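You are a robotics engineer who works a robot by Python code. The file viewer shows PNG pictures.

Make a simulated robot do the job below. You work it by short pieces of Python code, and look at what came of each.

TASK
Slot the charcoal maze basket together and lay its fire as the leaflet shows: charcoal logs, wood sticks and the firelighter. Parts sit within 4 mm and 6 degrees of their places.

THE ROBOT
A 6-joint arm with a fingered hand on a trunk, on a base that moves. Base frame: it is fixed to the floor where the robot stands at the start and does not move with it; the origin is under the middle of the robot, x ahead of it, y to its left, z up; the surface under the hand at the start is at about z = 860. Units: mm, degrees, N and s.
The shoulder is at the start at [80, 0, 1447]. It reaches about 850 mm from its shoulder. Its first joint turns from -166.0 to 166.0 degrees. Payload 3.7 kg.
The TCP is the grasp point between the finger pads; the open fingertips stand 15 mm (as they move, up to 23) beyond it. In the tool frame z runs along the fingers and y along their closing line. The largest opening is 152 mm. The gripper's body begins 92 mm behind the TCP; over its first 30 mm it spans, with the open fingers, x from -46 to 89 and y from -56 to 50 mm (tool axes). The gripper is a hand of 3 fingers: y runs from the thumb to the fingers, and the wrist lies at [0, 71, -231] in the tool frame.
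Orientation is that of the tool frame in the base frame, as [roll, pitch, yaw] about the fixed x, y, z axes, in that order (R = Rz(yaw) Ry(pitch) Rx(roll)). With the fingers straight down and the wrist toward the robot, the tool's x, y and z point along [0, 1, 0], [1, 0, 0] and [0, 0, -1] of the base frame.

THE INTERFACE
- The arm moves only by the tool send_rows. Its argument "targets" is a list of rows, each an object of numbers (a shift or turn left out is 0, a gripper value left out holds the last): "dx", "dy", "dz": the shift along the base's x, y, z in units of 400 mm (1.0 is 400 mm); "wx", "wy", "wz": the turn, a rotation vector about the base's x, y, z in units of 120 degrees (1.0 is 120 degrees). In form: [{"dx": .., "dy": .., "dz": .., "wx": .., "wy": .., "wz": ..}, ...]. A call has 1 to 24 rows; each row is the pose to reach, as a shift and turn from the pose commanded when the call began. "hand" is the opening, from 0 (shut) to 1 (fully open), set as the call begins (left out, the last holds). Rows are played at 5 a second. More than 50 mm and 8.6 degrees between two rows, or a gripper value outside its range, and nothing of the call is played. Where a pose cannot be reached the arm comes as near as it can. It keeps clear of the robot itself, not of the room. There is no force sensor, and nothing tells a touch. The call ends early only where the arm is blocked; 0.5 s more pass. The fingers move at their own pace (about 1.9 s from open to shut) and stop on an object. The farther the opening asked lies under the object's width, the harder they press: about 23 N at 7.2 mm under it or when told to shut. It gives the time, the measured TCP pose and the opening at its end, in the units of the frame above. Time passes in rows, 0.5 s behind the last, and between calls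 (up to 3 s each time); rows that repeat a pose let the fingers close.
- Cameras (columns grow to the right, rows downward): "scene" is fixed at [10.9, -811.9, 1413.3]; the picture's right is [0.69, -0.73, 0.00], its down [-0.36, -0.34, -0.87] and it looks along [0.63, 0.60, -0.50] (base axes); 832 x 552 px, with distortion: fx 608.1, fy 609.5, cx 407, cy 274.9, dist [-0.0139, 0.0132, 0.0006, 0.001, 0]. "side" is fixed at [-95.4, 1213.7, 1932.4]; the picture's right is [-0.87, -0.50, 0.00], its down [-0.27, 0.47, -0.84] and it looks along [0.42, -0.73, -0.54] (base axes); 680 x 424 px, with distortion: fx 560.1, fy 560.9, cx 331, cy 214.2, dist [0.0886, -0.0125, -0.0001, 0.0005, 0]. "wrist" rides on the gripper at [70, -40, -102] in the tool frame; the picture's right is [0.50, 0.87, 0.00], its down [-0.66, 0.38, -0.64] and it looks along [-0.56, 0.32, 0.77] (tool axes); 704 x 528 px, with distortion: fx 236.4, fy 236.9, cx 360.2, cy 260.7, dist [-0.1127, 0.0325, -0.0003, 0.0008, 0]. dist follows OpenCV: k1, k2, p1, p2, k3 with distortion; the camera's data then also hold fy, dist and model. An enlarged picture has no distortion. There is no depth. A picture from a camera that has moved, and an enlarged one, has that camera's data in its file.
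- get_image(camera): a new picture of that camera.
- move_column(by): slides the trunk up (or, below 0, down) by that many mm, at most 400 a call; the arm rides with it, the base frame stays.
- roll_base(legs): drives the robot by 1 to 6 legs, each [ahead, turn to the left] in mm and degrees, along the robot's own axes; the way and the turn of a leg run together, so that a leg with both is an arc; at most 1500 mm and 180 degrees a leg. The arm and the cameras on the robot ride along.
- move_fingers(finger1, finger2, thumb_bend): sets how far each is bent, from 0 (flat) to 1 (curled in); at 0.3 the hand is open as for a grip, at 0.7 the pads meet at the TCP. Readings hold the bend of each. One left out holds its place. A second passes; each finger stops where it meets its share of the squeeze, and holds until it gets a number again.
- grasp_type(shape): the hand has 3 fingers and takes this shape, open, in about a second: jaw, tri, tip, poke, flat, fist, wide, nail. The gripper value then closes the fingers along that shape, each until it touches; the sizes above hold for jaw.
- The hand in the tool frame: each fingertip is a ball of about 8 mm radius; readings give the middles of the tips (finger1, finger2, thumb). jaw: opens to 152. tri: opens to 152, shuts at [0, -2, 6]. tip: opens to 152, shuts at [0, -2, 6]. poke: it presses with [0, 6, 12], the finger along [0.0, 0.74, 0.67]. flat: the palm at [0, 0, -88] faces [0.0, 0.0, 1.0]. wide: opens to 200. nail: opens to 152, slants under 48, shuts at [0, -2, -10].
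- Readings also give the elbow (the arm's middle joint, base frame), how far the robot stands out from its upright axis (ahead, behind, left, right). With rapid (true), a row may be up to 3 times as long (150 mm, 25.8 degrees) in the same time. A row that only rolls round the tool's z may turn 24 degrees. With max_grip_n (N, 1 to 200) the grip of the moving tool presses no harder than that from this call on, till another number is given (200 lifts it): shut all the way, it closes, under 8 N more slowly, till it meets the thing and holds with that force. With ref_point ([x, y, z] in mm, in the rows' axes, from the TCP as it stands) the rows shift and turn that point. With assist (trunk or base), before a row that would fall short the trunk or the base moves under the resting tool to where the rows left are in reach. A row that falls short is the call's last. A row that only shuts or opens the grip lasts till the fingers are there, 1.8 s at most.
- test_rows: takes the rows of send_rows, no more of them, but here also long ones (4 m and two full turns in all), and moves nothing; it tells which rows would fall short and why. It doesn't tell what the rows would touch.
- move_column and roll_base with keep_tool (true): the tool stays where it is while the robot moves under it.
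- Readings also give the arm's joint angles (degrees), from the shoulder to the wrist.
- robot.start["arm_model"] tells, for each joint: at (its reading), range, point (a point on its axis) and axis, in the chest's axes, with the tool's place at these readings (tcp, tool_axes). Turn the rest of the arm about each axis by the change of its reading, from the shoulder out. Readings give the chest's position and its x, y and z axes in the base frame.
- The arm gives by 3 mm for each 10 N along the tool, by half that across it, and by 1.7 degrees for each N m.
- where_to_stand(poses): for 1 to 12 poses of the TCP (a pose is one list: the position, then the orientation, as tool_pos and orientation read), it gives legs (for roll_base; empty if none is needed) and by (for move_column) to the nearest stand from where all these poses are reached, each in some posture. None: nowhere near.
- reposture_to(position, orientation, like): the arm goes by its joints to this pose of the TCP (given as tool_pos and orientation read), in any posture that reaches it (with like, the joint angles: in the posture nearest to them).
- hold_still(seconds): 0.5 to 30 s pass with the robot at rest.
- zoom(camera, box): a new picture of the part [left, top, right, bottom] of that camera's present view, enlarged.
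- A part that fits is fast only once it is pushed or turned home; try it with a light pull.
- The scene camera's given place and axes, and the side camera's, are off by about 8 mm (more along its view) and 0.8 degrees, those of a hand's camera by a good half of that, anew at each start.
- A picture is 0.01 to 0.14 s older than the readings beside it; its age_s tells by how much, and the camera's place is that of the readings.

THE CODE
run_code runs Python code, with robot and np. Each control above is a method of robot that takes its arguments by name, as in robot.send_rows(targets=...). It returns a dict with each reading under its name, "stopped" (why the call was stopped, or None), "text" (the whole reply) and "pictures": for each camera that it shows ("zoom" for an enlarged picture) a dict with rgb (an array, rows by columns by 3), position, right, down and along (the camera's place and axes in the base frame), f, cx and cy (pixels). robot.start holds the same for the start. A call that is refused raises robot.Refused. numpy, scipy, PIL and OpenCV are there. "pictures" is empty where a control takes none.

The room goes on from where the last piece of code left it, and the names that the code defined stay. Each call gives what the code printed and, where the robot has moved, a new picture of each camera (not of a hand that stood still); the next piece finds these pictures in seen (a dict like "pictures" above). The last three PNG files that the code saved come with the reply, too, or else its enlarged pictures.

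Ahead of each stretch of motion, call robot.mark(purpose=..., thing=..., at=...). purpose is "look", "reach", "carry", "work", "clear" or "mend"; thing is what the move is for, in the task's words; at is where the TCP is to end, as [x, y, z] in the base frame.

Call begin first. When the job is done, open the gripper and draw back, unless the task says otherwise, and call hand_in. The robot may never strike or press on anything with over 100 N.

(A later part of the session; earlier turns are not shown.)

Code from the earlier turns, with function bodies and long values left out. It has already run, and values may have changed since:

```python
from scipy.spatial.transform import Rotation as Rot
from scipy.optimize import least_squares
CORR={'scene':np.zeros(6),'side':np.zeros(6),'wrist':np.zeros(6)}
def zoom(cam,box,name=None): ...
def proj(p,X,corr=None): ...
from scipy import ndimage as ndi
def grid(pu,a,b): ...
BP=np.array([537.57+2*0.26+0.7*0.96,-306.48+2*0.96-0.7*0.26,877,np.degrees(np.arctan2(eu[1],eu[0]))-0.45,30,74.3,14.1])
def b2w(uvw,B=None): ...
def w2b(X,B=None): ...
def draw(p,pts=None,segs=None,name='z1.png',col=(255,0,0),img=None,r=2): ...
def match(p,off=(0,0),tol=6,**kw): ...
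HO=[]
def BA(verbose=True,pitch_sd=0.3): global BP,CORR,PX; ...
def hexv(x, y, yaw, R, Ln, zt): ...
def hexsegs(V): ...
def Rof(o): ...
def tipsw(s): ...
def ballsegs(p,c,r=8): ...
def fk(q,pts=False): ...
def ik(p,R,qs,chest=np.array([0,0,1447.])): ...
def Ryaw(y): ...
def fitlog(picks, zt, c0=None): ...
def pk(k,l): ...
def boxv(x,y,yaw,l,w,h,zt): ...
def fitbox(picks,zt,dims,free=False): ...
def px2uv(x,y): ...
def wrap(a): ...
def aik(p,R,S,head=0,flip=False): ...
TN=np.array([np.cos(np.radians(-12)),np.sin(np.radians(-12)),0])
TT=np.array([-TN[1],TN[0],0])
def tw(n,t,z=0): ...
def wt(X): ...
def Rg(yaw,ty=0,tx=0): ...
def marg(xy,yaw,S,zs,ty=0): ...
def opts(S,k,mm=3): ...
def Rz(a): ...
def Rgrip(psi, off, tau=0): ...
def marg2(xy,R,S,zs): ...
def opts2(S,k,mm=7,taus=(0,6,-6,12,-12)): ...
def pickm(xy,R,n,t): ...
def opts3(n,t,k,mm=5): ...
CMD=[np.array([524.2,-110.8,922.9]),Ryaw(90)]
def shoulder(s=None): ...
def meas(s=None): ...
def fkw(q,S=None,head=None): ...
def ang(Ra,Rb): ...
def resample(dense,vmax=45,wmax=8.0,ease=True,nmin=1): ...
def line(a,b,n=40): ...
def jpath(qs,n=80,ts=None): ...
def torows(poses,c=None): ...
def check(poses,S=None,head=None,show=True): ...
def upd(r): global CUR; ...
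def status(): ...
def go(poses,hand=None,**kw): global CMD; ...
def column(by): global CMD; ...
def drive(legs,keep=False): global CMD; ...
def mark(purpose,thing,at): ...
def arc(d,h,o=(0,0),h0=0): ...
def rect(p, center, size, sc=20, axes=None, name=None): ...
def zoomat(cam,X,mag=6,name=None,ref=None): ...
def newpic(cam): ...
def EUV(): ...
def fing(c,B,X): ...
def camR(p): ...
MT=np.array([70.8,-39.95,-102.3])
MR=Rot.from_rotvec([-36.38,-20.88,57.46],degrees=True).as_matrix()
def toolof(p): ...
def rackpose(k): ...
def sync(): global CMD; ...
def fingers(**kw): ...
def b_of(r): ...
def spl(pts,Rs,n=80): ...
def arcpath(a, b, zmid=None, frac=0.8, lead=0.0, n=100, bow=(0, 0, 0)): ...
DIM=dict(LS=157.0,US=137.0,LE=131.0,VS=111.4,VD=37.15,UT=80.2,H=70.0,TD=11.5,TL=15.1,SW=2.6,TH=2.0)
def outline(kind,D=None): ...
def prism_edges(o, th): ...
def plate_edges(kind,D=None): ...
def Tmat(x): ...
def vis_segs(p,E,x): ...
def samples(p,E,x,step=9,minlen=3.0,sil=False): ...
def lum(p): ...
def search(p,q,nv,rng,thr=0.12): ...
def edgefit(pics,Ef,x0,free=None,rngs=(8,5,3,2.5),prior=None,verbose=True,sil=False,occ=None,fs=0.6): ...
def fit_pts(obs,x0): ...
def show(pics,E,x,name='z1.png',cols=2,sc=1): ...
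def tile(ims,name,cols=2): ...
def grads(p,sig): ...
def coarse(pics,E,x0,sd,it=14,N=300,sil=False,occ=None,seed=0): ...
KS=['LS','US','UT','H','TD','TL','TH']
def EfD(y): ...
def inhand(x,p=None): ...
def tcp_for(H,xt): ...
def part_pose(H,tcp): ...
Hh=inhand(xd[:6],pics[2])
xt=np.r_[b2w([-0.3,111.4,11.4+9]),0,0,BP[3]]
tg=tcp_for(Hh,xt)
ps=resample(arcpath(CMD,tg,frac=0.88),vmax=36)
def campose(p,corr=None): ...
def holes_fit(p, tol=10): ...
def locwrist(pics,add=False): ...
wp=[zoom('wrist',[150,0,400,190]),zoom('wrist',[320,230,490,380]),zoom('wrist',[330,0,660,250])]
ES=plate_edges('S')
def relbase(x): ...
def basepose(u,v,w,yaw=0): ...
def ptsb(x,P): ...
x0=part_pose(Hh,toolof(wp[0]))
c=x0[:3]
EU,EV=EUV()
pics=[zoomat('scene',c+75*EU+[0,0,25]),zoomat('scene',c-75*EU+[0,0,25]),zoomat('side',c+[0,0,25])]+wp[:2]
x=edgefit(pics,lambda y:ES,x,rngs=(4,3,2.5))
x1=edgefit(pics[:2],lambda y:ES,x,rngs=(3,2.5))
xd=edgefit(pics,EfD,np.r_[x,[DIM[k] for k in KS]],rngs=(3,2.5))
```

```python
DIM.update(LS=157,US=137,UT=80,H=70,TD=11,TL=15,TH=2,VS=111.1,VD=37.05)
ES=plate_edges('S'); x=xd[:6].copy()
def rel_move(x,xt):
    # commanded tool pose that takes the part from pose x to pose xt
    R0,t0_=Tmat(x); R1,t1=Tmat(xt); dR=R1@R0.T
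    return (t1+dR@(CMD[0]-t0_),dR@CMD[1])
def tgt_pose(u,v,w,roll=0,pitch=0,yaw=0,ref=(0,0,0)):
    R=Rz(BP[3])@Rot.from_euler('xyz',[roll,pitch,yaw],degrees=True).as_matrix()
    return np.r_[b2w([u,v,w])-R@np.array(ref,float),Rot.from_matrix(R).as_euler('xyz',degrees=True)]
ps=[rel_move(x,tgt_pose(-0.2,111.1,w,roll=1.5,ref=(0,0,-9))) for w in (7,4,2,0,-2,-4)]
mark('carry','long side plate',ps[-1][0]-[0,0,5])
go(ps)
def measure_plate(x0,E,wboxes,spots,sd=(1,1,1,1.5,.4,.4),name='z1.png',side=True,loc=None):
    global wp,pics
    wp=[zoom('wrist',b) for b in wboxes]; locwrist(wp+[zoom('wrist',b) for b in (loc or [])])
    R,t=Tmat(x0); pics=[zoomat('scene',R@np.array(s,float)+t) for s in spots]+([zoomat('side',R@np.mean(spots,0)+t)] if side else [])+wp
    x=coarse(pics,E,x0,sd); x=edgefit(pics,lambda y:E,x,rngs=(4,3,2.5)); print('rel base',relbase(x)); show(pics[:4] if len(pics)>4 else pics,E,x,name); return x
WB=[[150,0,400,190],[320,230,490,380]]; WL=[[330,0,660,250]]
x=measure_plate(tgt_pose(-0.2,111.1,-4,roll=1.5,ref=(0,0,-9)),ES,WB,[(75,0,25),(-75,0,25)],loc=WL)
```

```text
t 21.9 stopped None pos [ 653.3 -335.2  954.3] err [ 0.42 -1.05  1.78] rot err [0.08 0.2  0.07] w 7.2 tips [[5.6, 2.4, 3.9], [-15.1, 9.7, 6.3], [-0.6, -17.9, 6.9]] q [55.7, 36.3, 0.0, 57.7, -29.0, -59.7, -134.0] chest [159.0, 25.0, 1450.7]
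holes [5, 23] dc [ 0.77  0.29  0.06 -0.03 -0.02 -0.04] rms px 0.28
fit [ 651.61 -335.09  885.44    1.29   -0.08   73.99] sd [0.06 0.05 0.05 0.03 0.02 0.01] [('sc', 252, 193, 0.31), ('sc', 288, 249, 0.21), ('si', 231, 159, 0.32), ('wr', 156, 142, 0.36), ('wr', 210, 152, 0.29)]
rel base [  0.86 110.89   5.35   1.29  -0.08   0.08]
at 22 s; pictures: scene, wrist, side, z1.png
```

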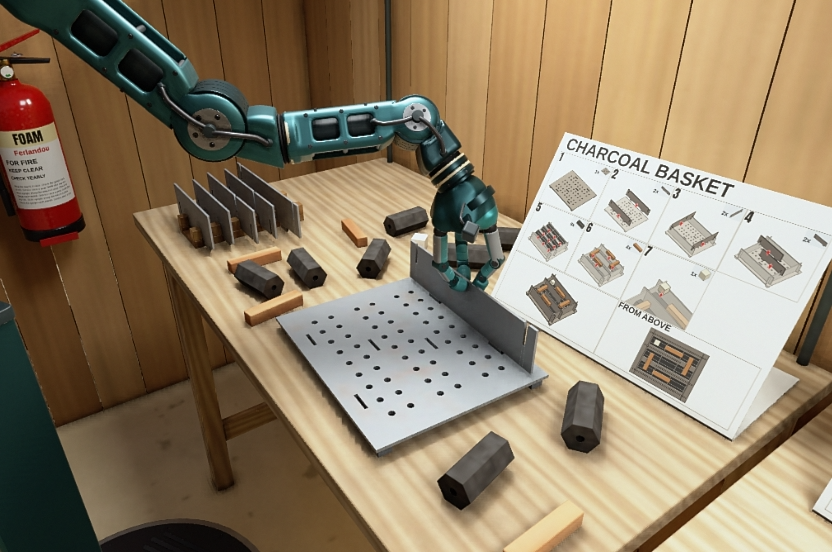

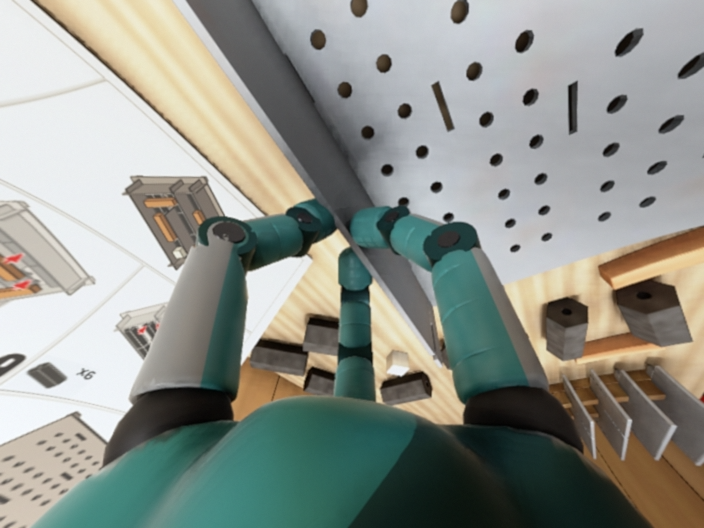

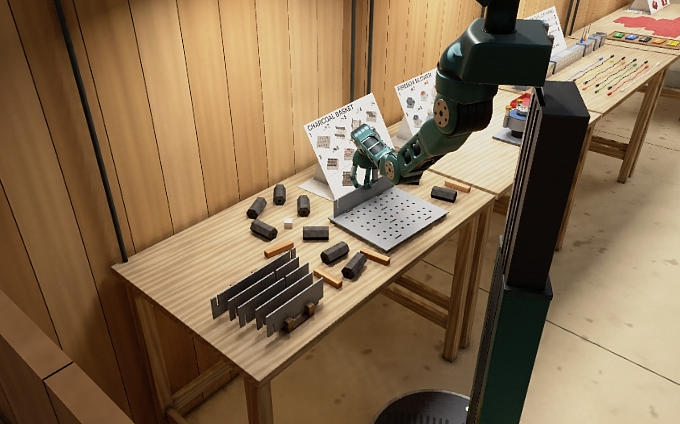

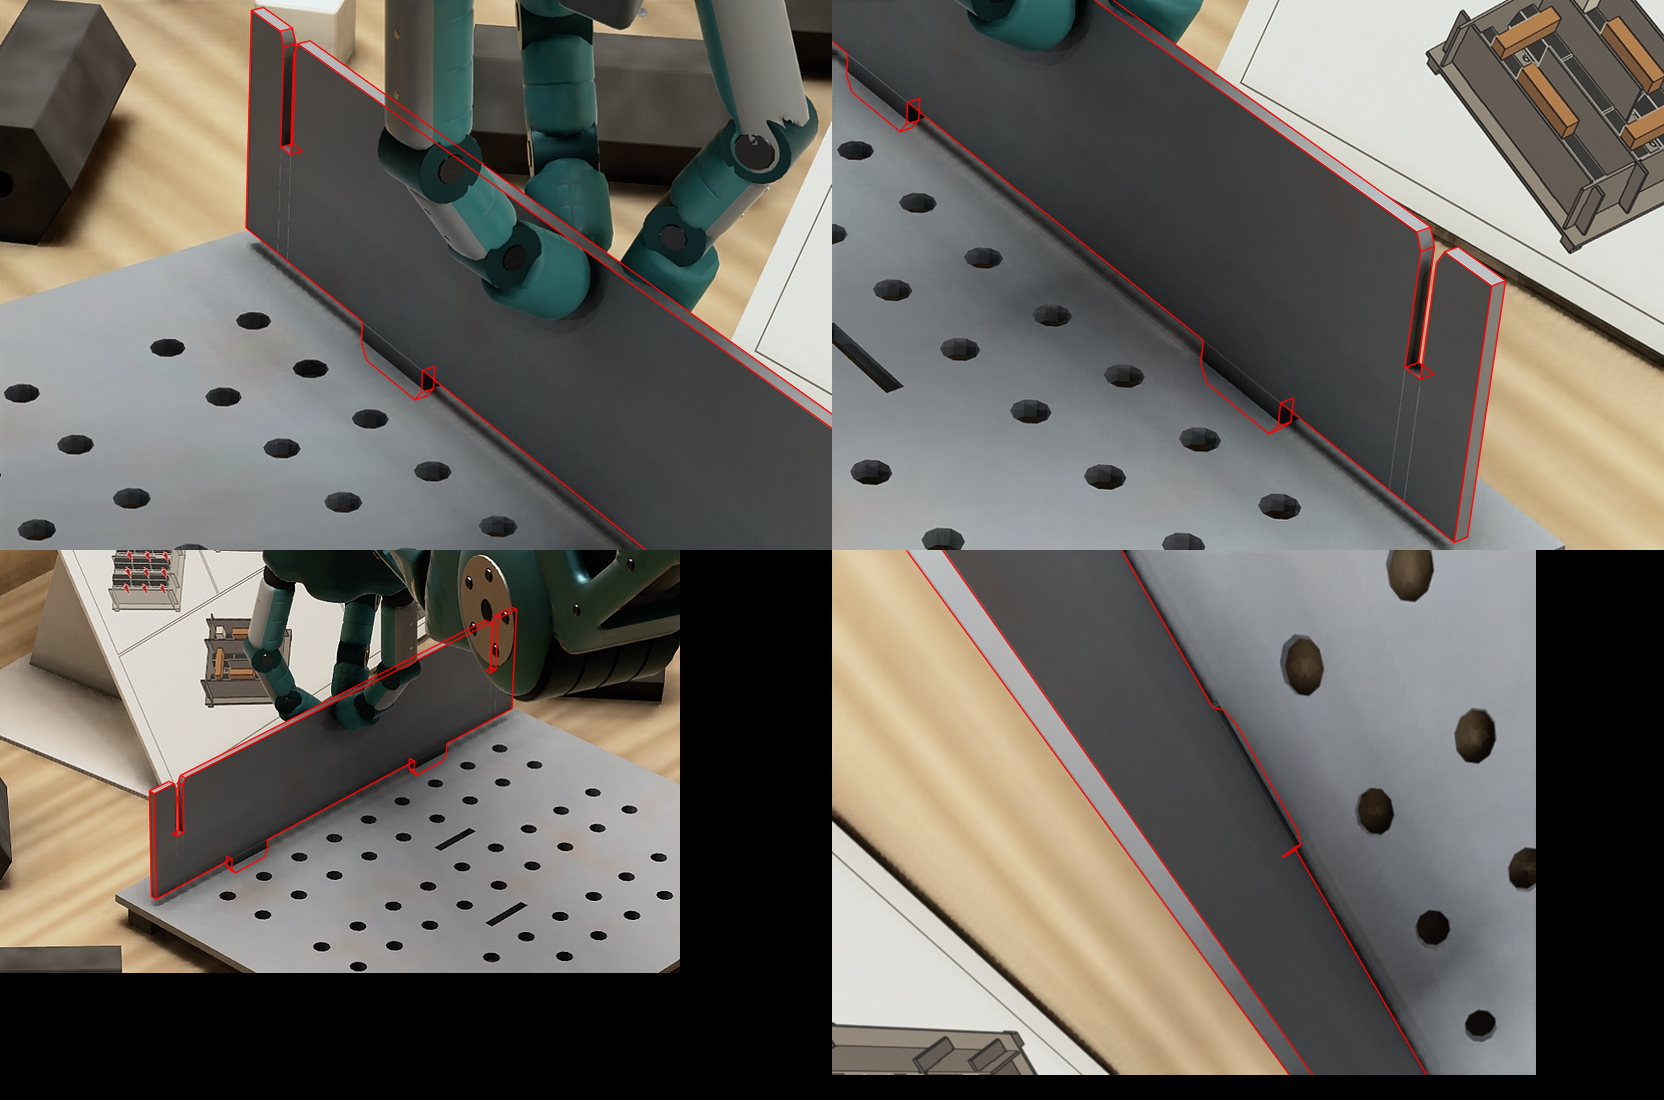

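```python
mark('work','long side plate',CMD[0]-[0,0,8])
ps=[rel_move(x,tgt_pose(0,111.1,w,roll=r_)) for w,r_ in ((3,0.8),(0.5,0.2),(-1.5,0),(-3,0))]
go(ps)
x=measure_plate(tgt_pose(0,111.1,0),ES,WB,[(75,0,25),(-75,0,25)],loc=WL)
def check_base(upd_=False):
    global BP
    p=zoom('scene',[265,268,555,460]); m=holes_fit(p); B=BP.copy()
    def f(d):
        B2=B.copy(); B2[[0,1,3]]+=d; return (proj(p,b2w(grid(*B[4:]),B2)[m[:,0].astype(int)])-m[:,1:3]).ravel()
    s=least_squares(f,np.zeros(3),loss='soft_l1',f_scale=0.3); print('base moved',s.x,'n',len(m),'rms',np.sqrt((s.fun**2).mean()).round(2))
    if upd_: BP=B.copy(); BP[[0,1,3]]+=s.x
check_base()
```

```text
t 22.9 stopped None pos [ 652.6 -333.5  947.8] err [1.18 1.03 3.63] rot err [ 0.06 -0.04 -0.38] w 7.1 tips [[5.6, 2.4, 3.9], [-15.1, 9.7, 6.3], [-0.6, -17.9, 6.9]] q [56.0, 35.2, 0.0, 58.0, -29.2, -58.0, -132.6] chest [159.1, 24.4, 1451.3]
holes [5, 22] dc [ 1.39 -0.93  0.2   0.01 -0.02 -0.04] rms px 0.34
fit [ 651.93 -335.6   879.76   -0.11   -0.1    73.64] sd [0.05 0.05 0.04 0.03 0.02 0.01] [('sc', 254, 195, 0.21), ('sc', 288, 241, 0.14), ('si', 231, 152, 0.22), ('wr', 155, 133, 0.31), ('wr', 212, 168, 0.26)]
rel base [  0.46 111.33  -0.32  -0.11  -0.1   -0.27]
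base moved [ 0.02  0.01 -0.  ] n 54 rms 0.04
at 23 s; pictures: scene, wrist, side, z1.png
```

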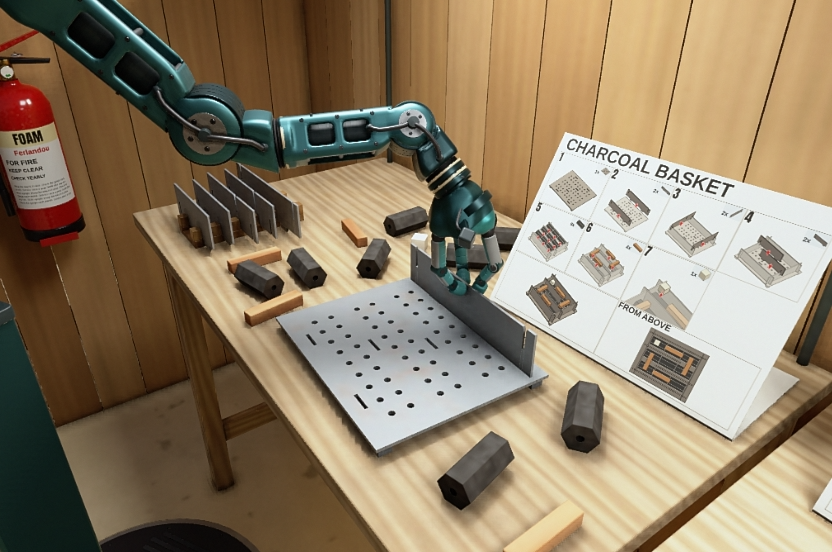

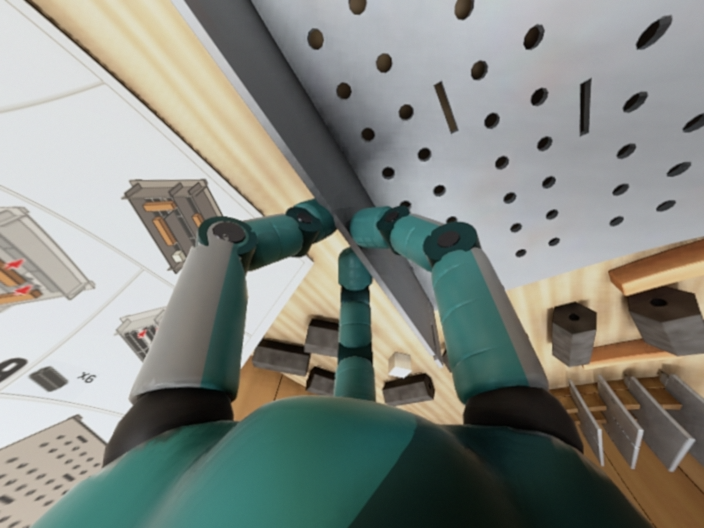

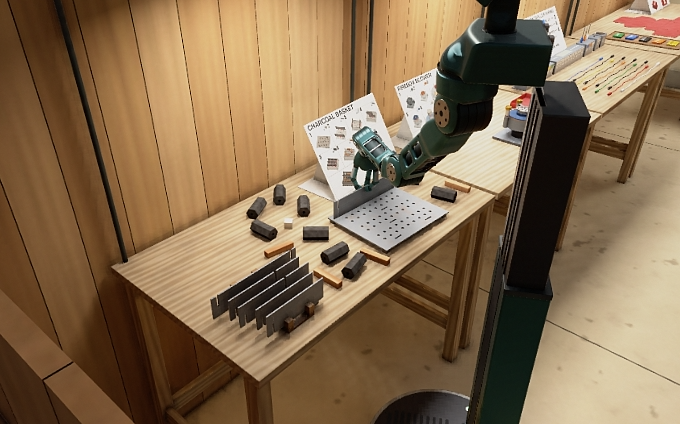

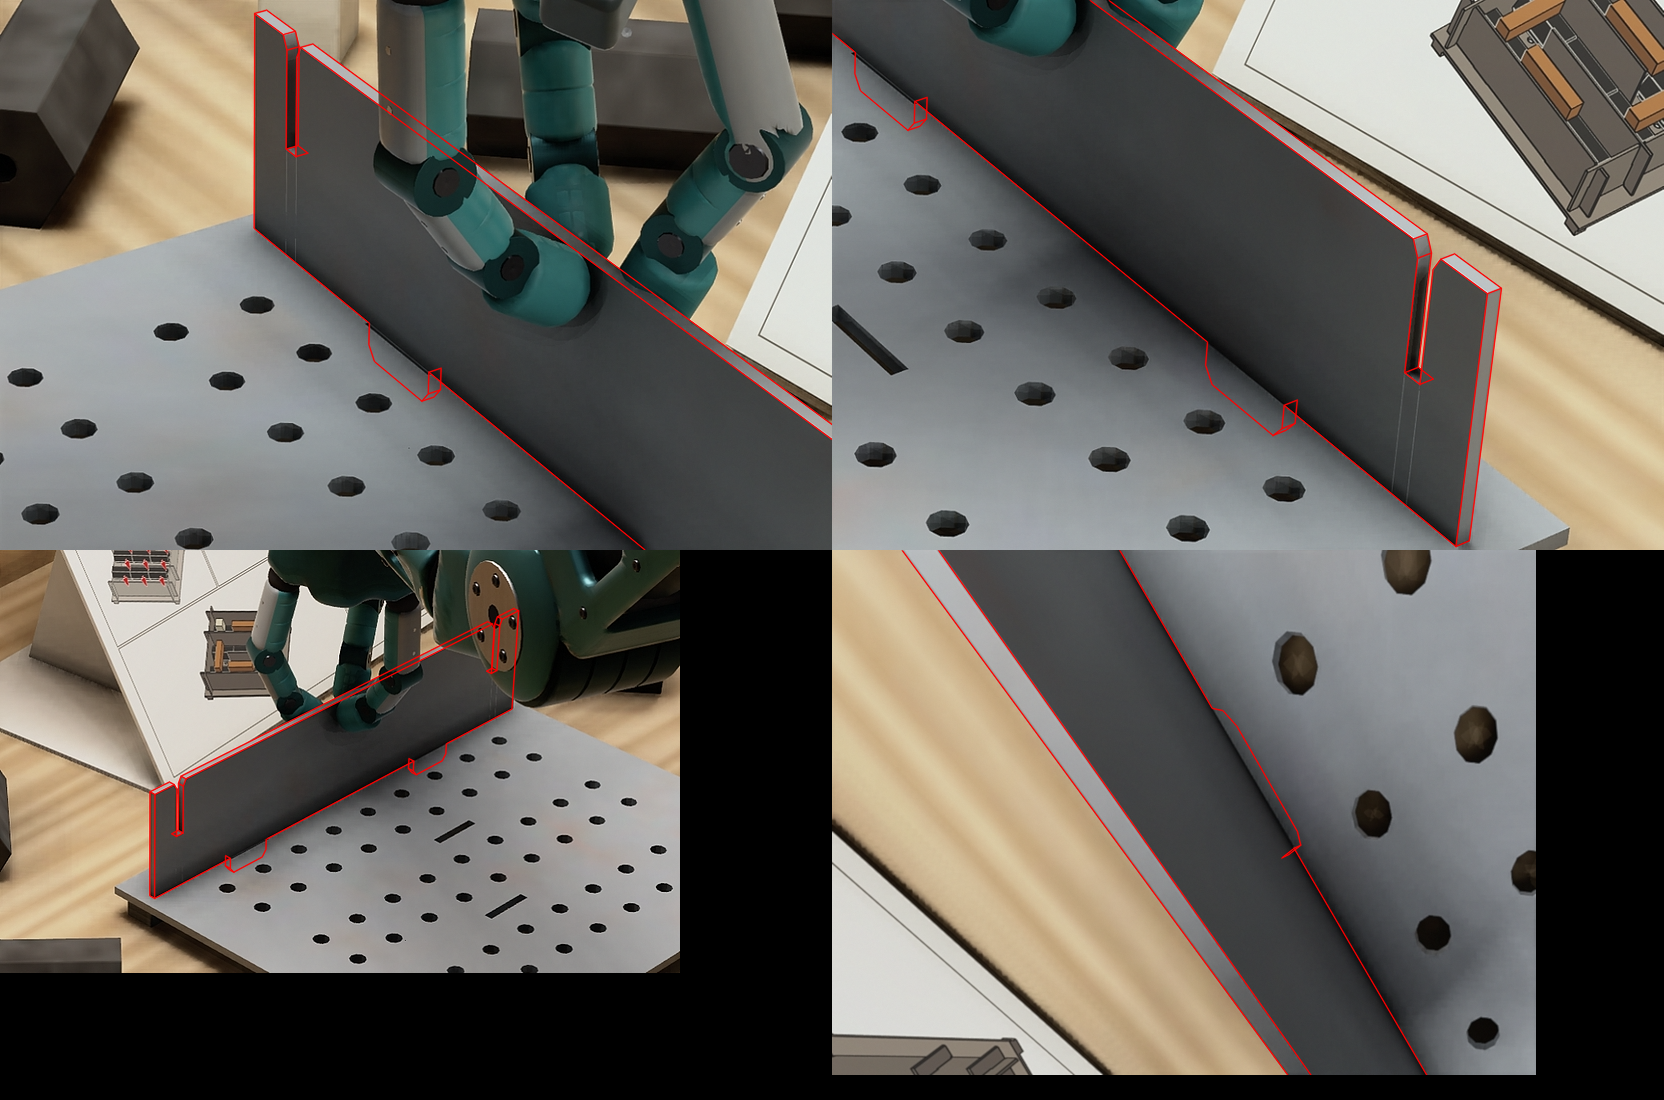

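```python
SEAT={'Sfar':x.copy()}
def truetool(p):
    o,R=campose(p); c=CORR['wrist']; R0=R@Rot.from_rotvec(np.radians(c[3:])).as_matrix().T; o0=o-R0@c[:3]; Rt=R0@MR.T
    return o0-Rt@MT,Rt
print('true-CMD',truetool(wp[0])[0]-CMD[0])
def fit_rack(k):
    kind=k[0]; mid,psi=rackpose(k); s0=50.75 if kind=='D' else 0
    x0=np.r_[mid-s0*Rz(psi)[:,0]-[0,0,70],0,0,psi]; E=plate_edges(kind); Lh=(106 if kind=='D' else 131 if kind=='E' else 157)
    R,t=Tmat(x0); P=[zoomat('scene',R@[s0,0,40]+t)]+[zoomat('side',R@[s0+s*Lh*0.55,0,50]+t) for s in(-1,1)]
    x=edgefit(P,lambda y:E,x0,rngs=(4,3,2.5),prior=lambda y:(y-x0)/np.array([1,1,1,2,.2,.3])); return x,P
XR={}; XR['S1'],P=fit_rack('S1')
def grip_pose(x,s0,off,lat,depth=9.0):
    # TCP for a pinch at s0 along the plate; lat = plate centre offset from TCP toward the lone finger
    R,t=Tmat(x); Rg_=Rgrip(x[5],off); lone={120:[0.866,0.5,0],-60:[0.866,0.5,0],0:[0,-1,0],180:[0,-1,0],60:[-0.866,0.5,0],-120:[-0.866,0.5,0]}[off]
    return (R@[s0,0,70-depth]+t+[0,0,6]-lat*(Rg_@np.array(lone,float)),Rg_)
gp=grip_pose(XR['S1'],0,120,3.0); hov=(gp[0]+[0,0,60],gp[1])
S_,hd=shoulder()
print([ (sz,round(aik(gp[0],gp[1],S_*[1,1,0]+[0,0,sz],hd)[1],1)) for sz in (1370,1390,1400,1410)])
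c0=tuple(CMD); up=(c0[0]+1.5*EV+[0,0,30],c0[1])
mark('clear','long side plate',up[0])
ps=[(c0[0]+[0,0,2],c0[1]),(c0[0]+1.0*EV+[0,0,5],c0[1]),(c0[0]+1.5*EV+[0,0,14],c0[1])]+resample(arcpath(up,hov,zmid=1015,frac=0.95),vmax=45)
ps.insert(3,up)
print(len(ps),check(ps,show=False))
go(ps[:4],hand=24/152)
mark('reach','second long side plate',gp[0])
go(ps[4:],hand=14/152)
```

```text
true-CMD [0.15 1.1  4.69]
fit [706.45 247.75 876.2   -0.03  -0.13  77.71] sd [0.08 0.1  0.07 0.08 0.04 0.02] [('sc', 292, 204, 0.29), ('si', 181, 135, 0.37), ('si', 216, 165, 0.18)]
[(1370, np.float64(6.8)), (1390, np.float64(9.9)), (1400, np.float64(11.5)), (1410, np.float64(13.3))]
19 7.622599476232509
t 24.8 stopped None pos [ 652.8 -335.5  975.5] err [-0.07 -0.56  1.33] rot err [ 0.15 -0.02 -0.37] w 23.6 tips [[17.1, 9.7, 5.9], [-18.8, 9.9, 5.7], [-0.8, -21.5, 5.9]] q [55.9, 35.7, 0.0, 63.1, -27.8, -63.0, -135.5] chest [158.9, 24.5, 1451.2]
t 28.3 stopped None pos [ 712.   247.6 1003. ] err [ 2.67  0.61 -0.2 ] rot err [ 0.03 -0.1  -0.31] w 12.9 tips [[13.2, 7.2, 6.2], [-12.7, 7.1, 5.7], [-0.7, -15.0, 6.2]] q [-12.0, 44.1, 0.0, 54.4, -40.4, -104.6, -85.7] chest [158.7, 24.6, 1451.2]
at 28 s; pictures: scene, wrist, side, 118_zoom.png, 119_zoom.png, 120_zoom.png
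```

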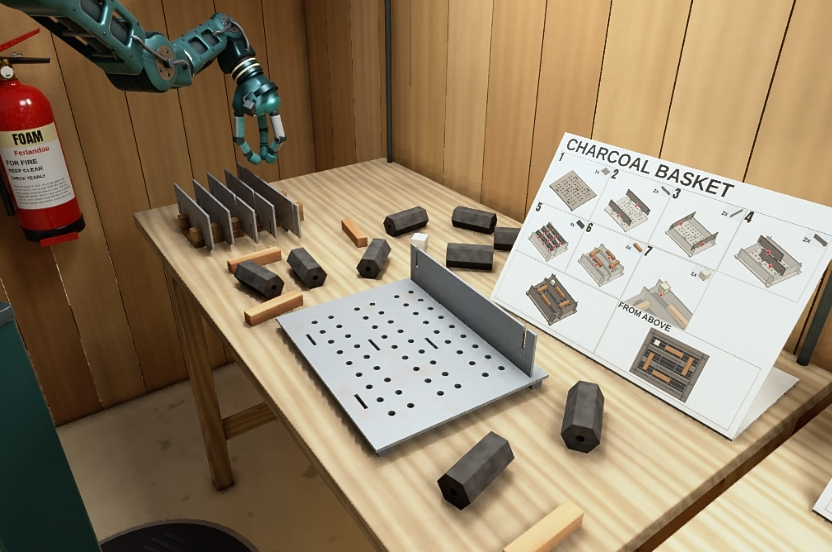

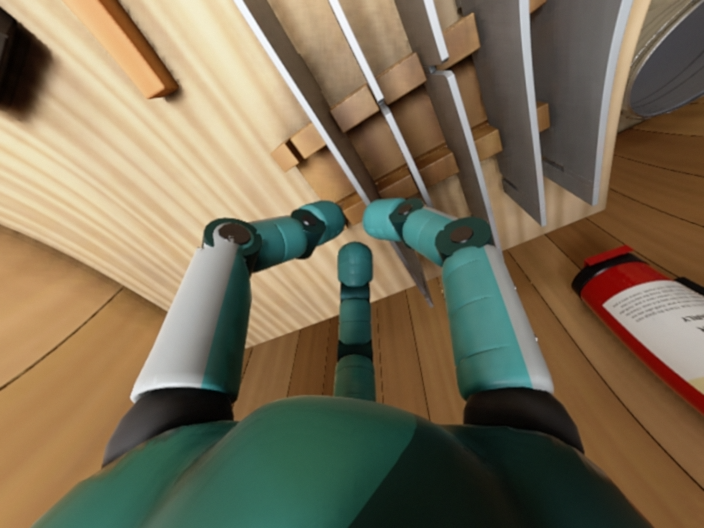

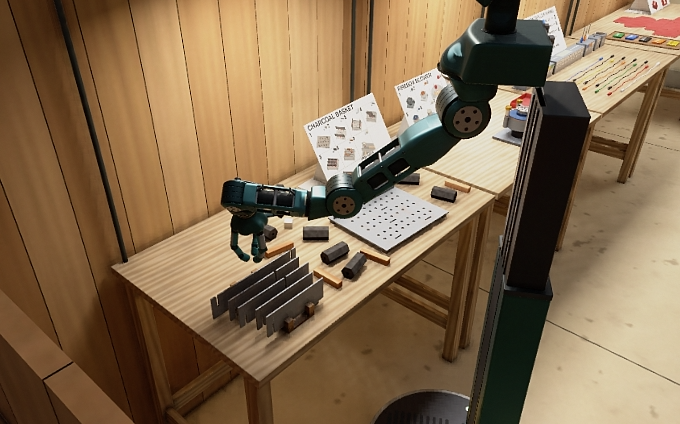

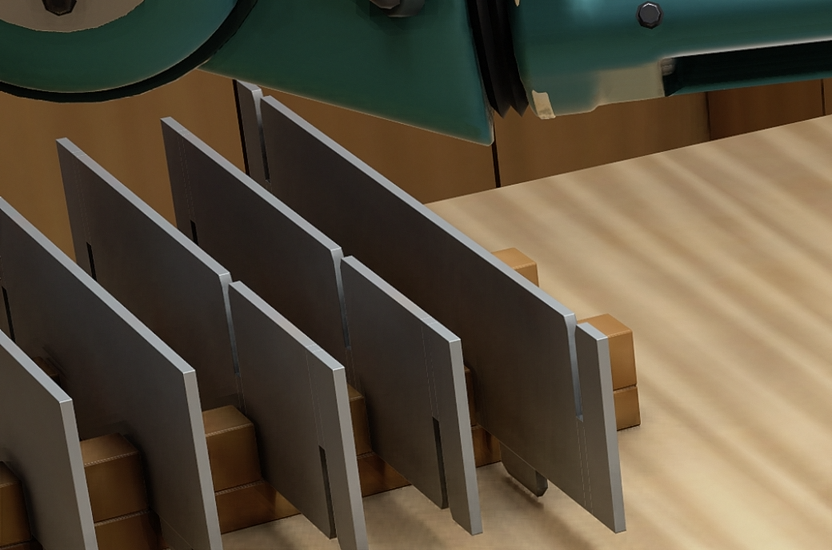

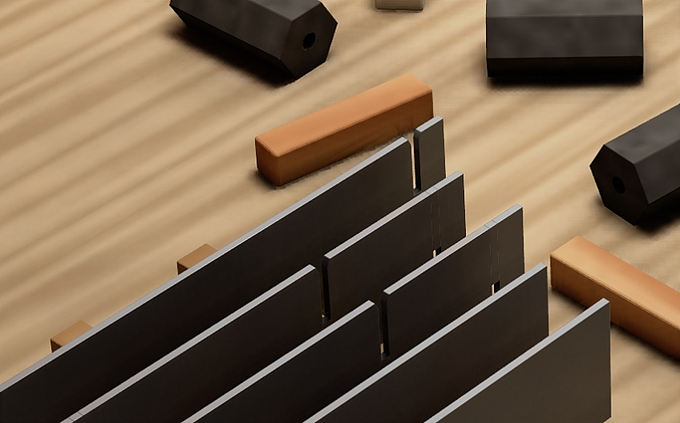

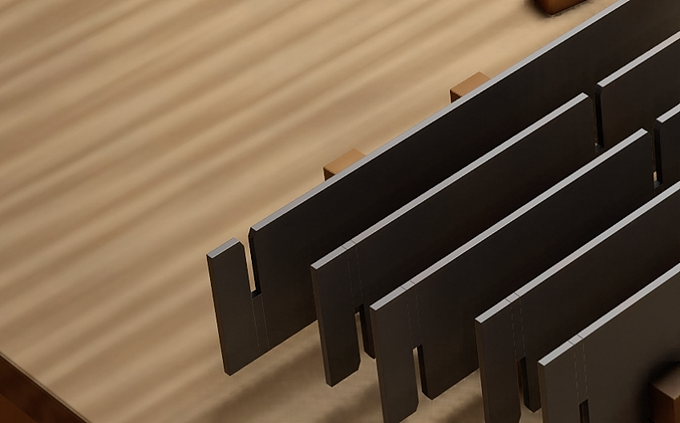

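```python
def loc_on_part(pics,parts,verbose=True):
    # shift of the wrist camera so that known parts fit; parts=[(E,x)]
    E=[]
    for Ek,xk in parts:
        R,t=Tmat(xk); E+=[(R@a+t,R@b+t,R@n1,R@n2) for a,b,n1,n2 in Ek]
    c=np.array(pics[0]['position']); E=[(a-c,b-c,n1,n2) for a,b,n1,n2 in E]; x0=np.r_[c,0,0,0]
    for p in pics: p.pop('dc',None)
    x=coarse(pics,E,x0,[.8,.8,.8,.05,.05,.05],it=9,N=150); x=edgefit(pics,lambda y:E,x,rngs=(4,3,2.5),prior=lambda y:(y-x0)/np.array([1,1,1,.05,.05,.05]),verbose=verbose)
    R0=camR(pics[0]); dc=np.r_[-(x[:3]-c)@R0,-x[3:]@R0]
    for p in pics: p['dc']=dc
    return dc
EE=plate_edges('E'); ED=plate_edges('D')
for k in ('E2','E1','D2','D1'): XR[k],_=fit_rack(k)
wp=[zoom('wrist',[220,0,480,200]),zoom('wrist',[440,60,640,240]),zoom('wrist',[370,230,490,320])]
dc=loc_on_part(wp,[(ES,XR['S1']),(EE,XR['E2']),(EE,XR['E1']),(ED,XR['D2']),(ED,XR['D1'])]); tt_=truetool(wp[0]); print(dc,tt_[0]-CMD[0],np.degrees(Rot.from_matrix(tt_[1]@CMD[1].T).as_rotvec()))
show(wp,ES,XR['S1'])
S_,hd=shoulder(); print([round(aik(gp[0]+[0,0,z],gp[1],S_,hd)[1],1) for z in (0,30,60,90)])
```

```text
fit [667.32 256.15 876.33   0.    -0.16  77.71] sd [0.08 0.09 0.08 0.09 0.05 0.03] [('sc', 275, 173, 0.34), ('si', 189, 133, 0.24), ('si', 243, 164, 0.22)]
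fit [628.17 264.62 876.3   -0.03  -0.15  77.71] sd [0.07 0.08 0.07 0.08 0.04 0.02] [('sc', 275, 194, 0.29), ('si', 191, 133, 0.14), ('si', 244, 167, 0.23)]
fit [578.11 223.56 876.43  -0.05  -0.07  77.68] sd [0.08 0.11 0.11 0.09 0.06 0.03] [('sc', 196, 147, 0.45), ('si', 156, 110, 0.27), ('si', 195, 140, 0.13)]
fit [538.95 232.1  876.44  -0.01  -0.1   77.7 ] sd [0.06 0.09 0.09 0.07 0.05 0.02] [('sc', 195, 159, 0.34), ('si', 153, 136, 0.3), ('si', 193, 173, 0.1)]
fit [ 659.21  187.2  1106.16   -0.22   -0.06   -0.  ] sd [0.08 0.11 0.08 0.03 0.03 0.01] [('wr', 490, 417, 0.32), ('wr', 552, 398, 0.37), ('wr', 282, 135, 0.44)]
[ 1.99  0.17 -0.31 -0.13  0.15  0.12] [2.49 2.21 1.39] [ 0.05 -0.01 -0.31]
[np.float64(7.7), np.float64(15.4), np.float64(10.2), np.float64(5.6)]
at 28 s; pictures: z1.png
```

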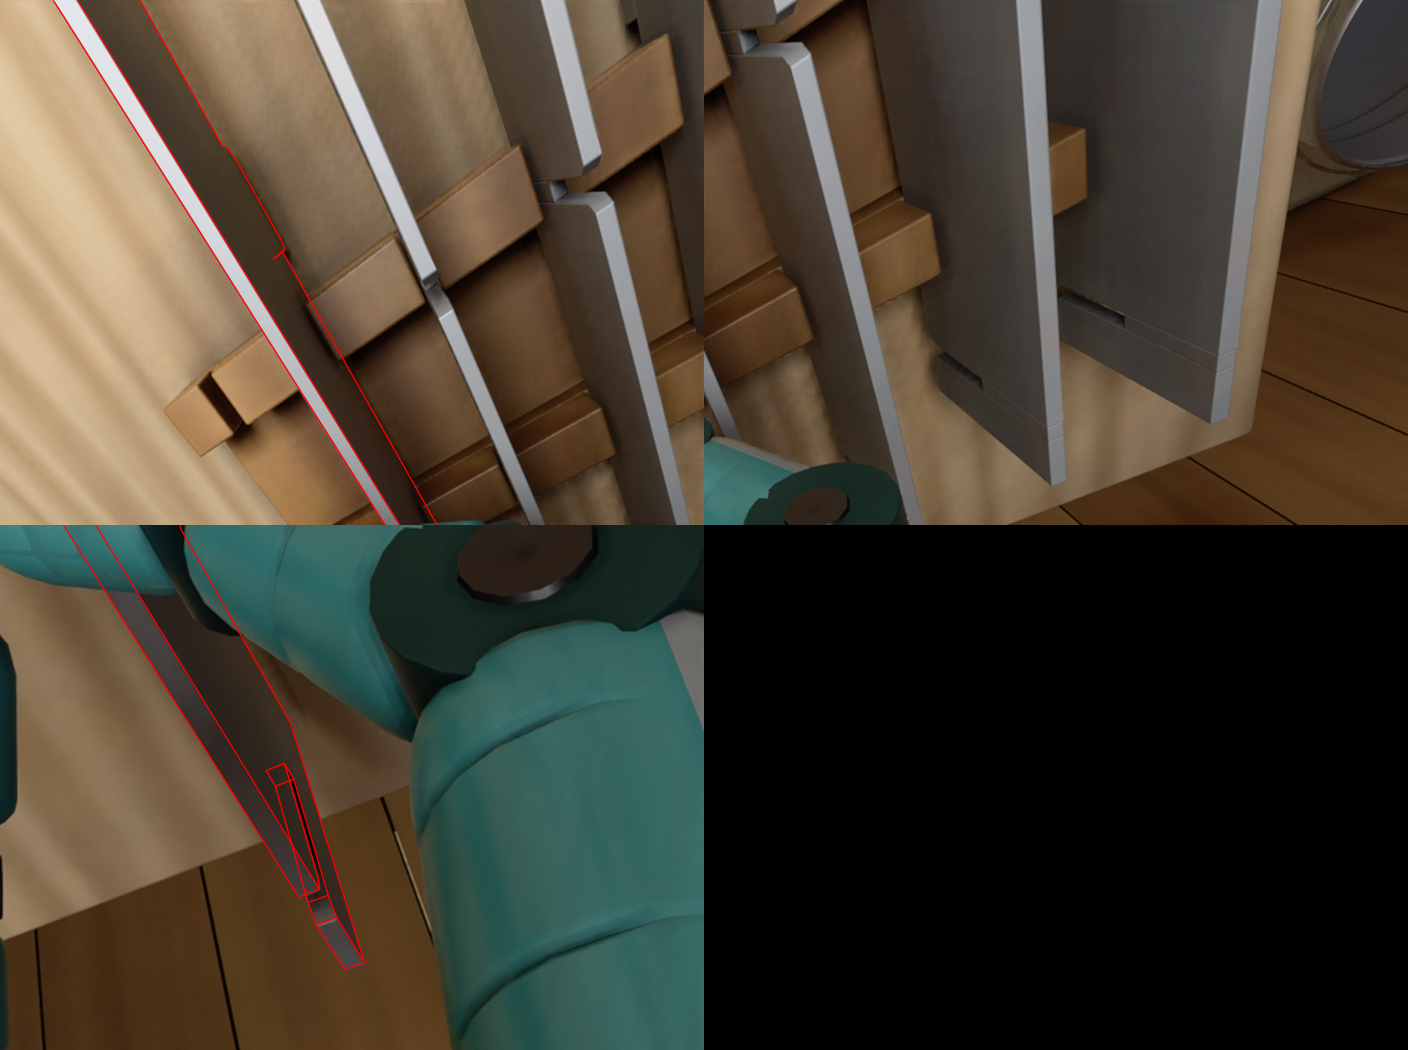

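```python
def vsync(p):
    global CMD
    CMD=list(truetool(p))
vsync(wp[0])
def descend_grip(x,s0,off,thing,depth=9.0):
    g1=grip_pose(x,s0,off,3.2,depth); g2=grip_pose(x,s0,off,1.0,depth); h=CMD[0][2]-g1[0][2]
    ps=[(g1[0]+[0,0,z],g1[1]) for z in ([h*0.8] if h>40 else [])+[h*0.5,13,4]]+[g2]
    print('margin',check(ps,show=False)); mark('reach',thing,g2[0]); go(ps); return g2
g2=descend_grip(XR['S1'],0,120,'second long side plate')
fingers(finger1=0.74)
p=zoom('wrist',[270,170,450,305],'z2.png'); zoomat('scene',g2[0]+[0,0,10],name='z1.png');
```

```text
margin 8.600099534230443
t 29.8 stopped None pos [708.  244.9 944.4] err [ 0.63 -2.51  1.2 ] rot err [ 0.13 -0.06  0.19] w 12.9 tips [[13.2, 7.2, 6.2], [-12.7, 7.1, 5.7], [-0.7, -15.0, 6.2]] q [-11.9, 44.5, 0.0, 40.4, -39.0, -93.8, -77.3] chest [158.8, 24.8, 1451.2]
t 30.9 stopped None pos [707.9 244.8 944.1] err [ 0.53 -2.61  0.9 ] rot err [ 0.03 -0.1   0.19] w 6.0 tips [[7.0, 4.3, 5.2], [-14.1, 7.8, 5.5], [-0.2, -15.8, 6.4]] q [-11.9, 44.4, 0.0, 40.4, -39.0, -93.8, -77.3] chest [159.0, 24.8, 1451.2]
[0.71, 0.66, 0.66] [8.2, 16.1, 15.8]
at 31 s; pictures: scene, wrist, side, z2.png, z1.png
```

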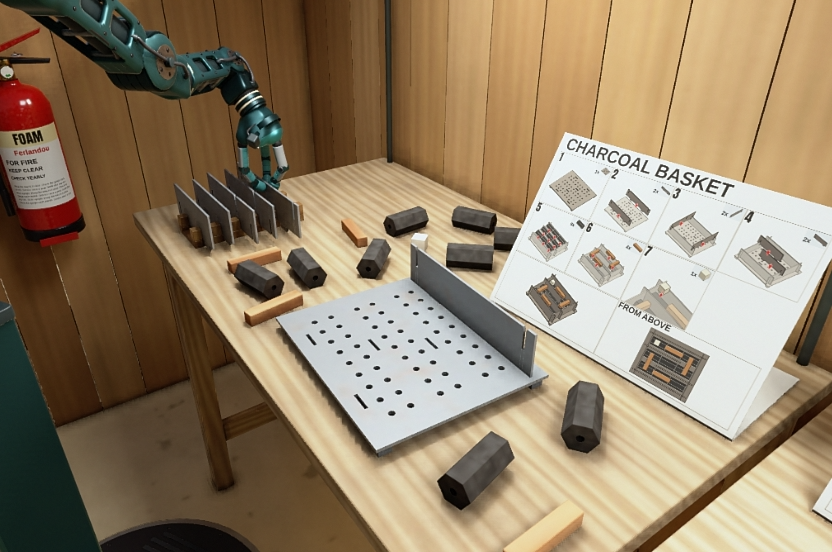

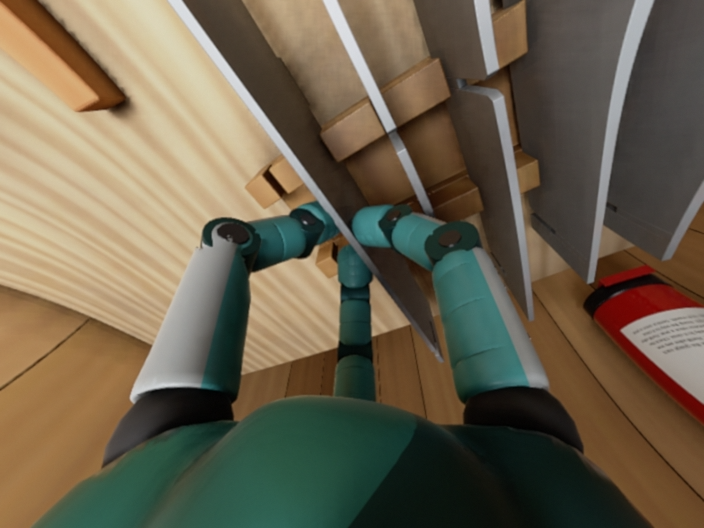

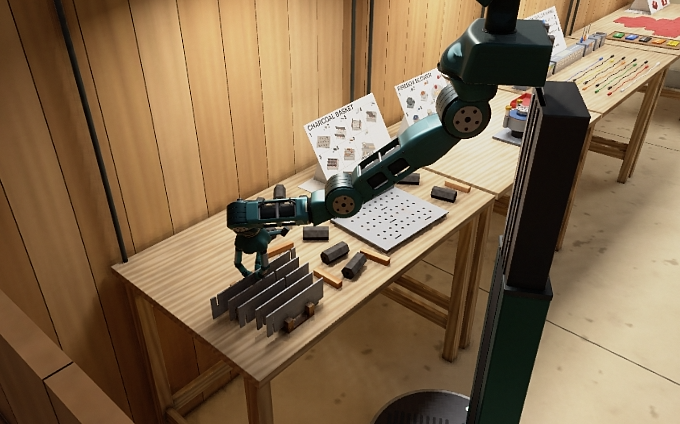

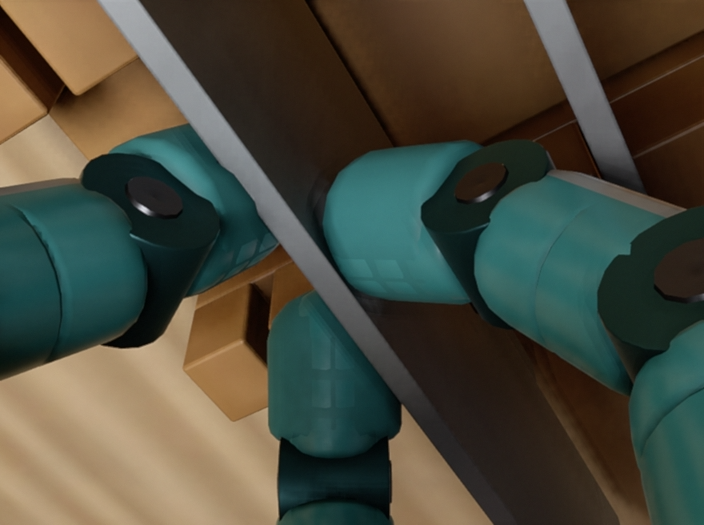

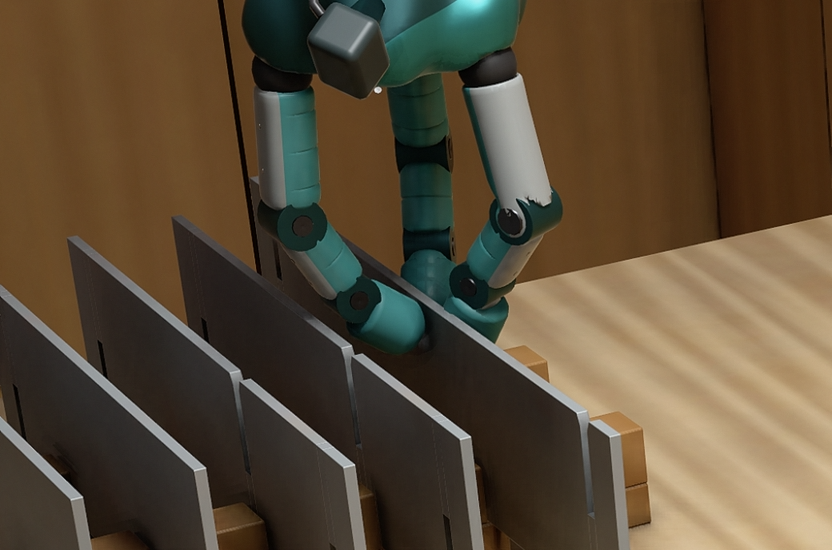

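```python
Hh=inhand(XR['S1'])  # placeholder, replaced below from the commanded grip
R_,t_=Tmat(XR['S1']); Hh=(CMD[1].T@R_,(t_-CMD[0])@CMD[1]); print(Hh[1])
tg=tcp_for(Hh,basepose(-0.2,-111.1,11+10))
c0=tuple(CMD); up=(c0[0]+[0,0,32],c0[1])
lift=[(c0[0]+[0,0,z],c0[1]) for z in (5,16,32)]
d=spl([up[0],c0[0]+[0,0,45]-50*TT,c0[0]+[0,0,50]-200*TT-5*TN,c0[0]+[0,0,50]-330*TT-30*TN,tg[0]+[0,0,22]+70*TT+15*TN,tg[0]+[0,0,8]+5*TT,tg[0]],[c0[1]]*3+[tg[1]]*4)
ps=lift+resample(d,vmax=36); print(len(ps)); check(ps)
```

```text
[ 0.77  0.6  67.  ]
22
[707. 247. 948.] yaw -162 tilt 0 [-12.  45.  41. -39. -95. -78.] 10.4
[707. 247. 959.] yaw -162 tilt 0 [-12.  44.  45. -39. -97. -80.] 13.7
[707. 247. 975.] yaw -162 tilt 0 [ -12.   43.   50.  -40. -100.  -82.] 14.5
[704. 230. 981.] yaw -162 tilt nan [ -11.   40.   57.  -40. -103.  -86.] 12.2
[697. 197. 988.] yaw -162 tilt nan [  -8.   36.   67.  -41. -105.  -92.] 9.7
[689. 164. 990.] yaw -162 tilt nan [  -5.   32.   75.  -42. -106.  -97.] 9.0
[682. 131. 992.] yaw -162 tilt nan [  -1.   28.   82.  -42. -106. -102.] 9.0
[674.  98. 993.] yaw -162 tilt nan [   3.   25.   87.  -42. -105. -106.] 9.6
[665.  65. 993.] yaw -162 tilt nan [   7.   22.   92.  -41. -104. -110.] 10.7
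[654.  32. 993.] yaw -163 tilt 0 [  11.   20.   95.  -41. -103. -114.] 11.7
[643.   0. 993.] yaw -164 tilt 0 [  15.   18.   99.  -40. -102. -117.] 12.8
[629. -31. 993.] yaw -165 tilt 0 [  20.   16.  102.  -39. -101. -121.] 14.1
[614. -62. 993.] yaw -166 tilt 0 [  25.   14.  104.  -38. -100. -124.] 15.4
[594. -90. 993.] yaw -166 tilt 0 [  30.   12.  108.  -36.  -98. -128.] 17.0
[ 570. -114.  993.] yaw -166 tilt 0 [  35.    9.  112.  -34.  -96. -132.] 18.6
[ 544. -136.  993.] yaw -166 tilt 0 [  40.    6.  115.  -32.  -95. -136.] 20.3
[ 517. -157.  992.] yaw -166 tilt 0 [  46.    4.  118.  -29.  -93. -141.] 22.3
[ 492. -180.  991.] yaw -166 tilt 0 [  52.    2.  120.  -26.  -90. -145.] 24.6
[ 470. -206.  990.] yaw -166 tilt 0 [  59.    2.  120.  -22.  -88. -151.] 21.4
[ 454. -236.  987.] yaw -166 tilt 0 [  65.    3.  118.  -18.  -85. -155.] 16.6
[ 441. -266.  978.] yaw -166 tilt 0 [  71.    5.  114.  -15.  -81. -159.] 12.8
[ 439. -275.  968.] yaw -166 tilt 0 [  72.    5.  111.  -15.  -79. -160.] 12.3
at 31 s; pictures: none, as the robot has not moved
```

```python
d=spl([up[0],c0[0]+[0,0,47]-50*TT,c0[0]+[0,0,52]-250*TT+2*TN,c0[0]+[0,0,52]-350*TT-25*TN,tg[0]+[0,0,22]+70*TT+15*TN,tg[0]+[0,0,8]+5*TT,tg[0]],[c0[1]]*3+[tg[1]]*4)
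ps=lift+resample(d,vmax=36)
mark('carry','second long side plate',tg[0]-[0,0,21])
go(ps)
```

```text
t 35.8 stopped None pos [ 435.3 -275.8  967.1] err [-3.69 -0.95 -0.98] rot err [ 0.26  0.18 -0.01] w 1.0 tips [[-0.4, 0.4, 0.7], [-13.3, 7.4, 5.7], [-0.1, -15.0, 6.3]] q [72.6, 5.2, 0.0, 110.7, -14.1, -78.5, -160.2] chest [158.9, 24.8, 1451.2]
at 36 s; pictures: scene, wrist, side
```

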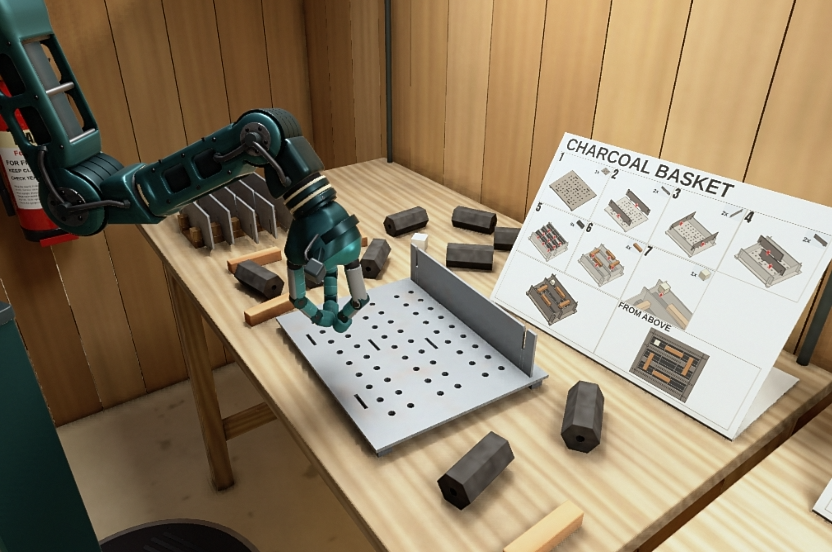

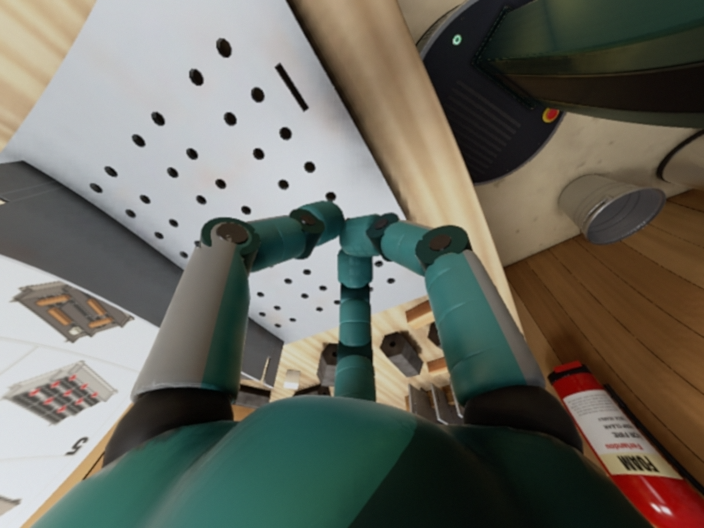

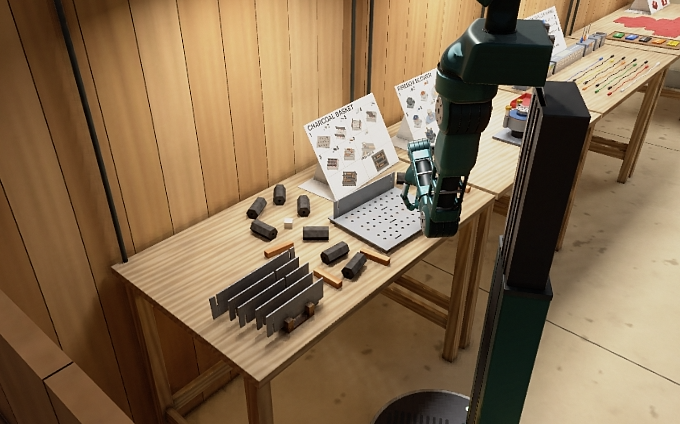

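```python
old={k:v.copy() for k,v in XR.items()}
xs,P=fit_rack('S1'); print(xs-old['S1'])
xs2=coarse(P,ES,xs,[2,2,1,2,.3,.5]); xs2=edgefit(P,lambda y:ES,xs2,rngs=(4,3,2.5)); print(xs2-old['S1'])
show(P,ES,xs2)
for k in ('E2',): print(fit_rack(k)[0]-old[k])
```

```text
fit [706.17 248.01 876.09   1.36  -0.11  77.74] sd [0.16 0.22 0.16 0.13 0.07 0.07] [('sc', 292, 35, 1.11), ('si', 180, 66, 0.24), ('si', 216, 85, 0.18)]
[-0.29  0.25 -0.11  1.39  0.02  0.03]
fit [705.7  248.29 876.57   4.7    0.04  77.6 ] sd [0.13 0.12 0.13 0.15 0.05 0.03] [('sc', 290, 54, 0.84), ('si', 185, 137, 0.15), ('si', 215, 160, 0.16)]
[-0.75  0.54  0.37  4.73  0.16 -0.11]
fit [667.36 256.11 876.31   0.01  -0.16  77.68] sd [0.09 0.12 0.1  0.09 0.06 0.05] [('sc', 275, 159, 0.33), ('si', 189, 133, 0.19), ('si', 243, 165, 0.16)]
[ 0.04 -0.04 -0.03  0.01  0.   -0.03]
at 36 s; pictures: z1.png
```

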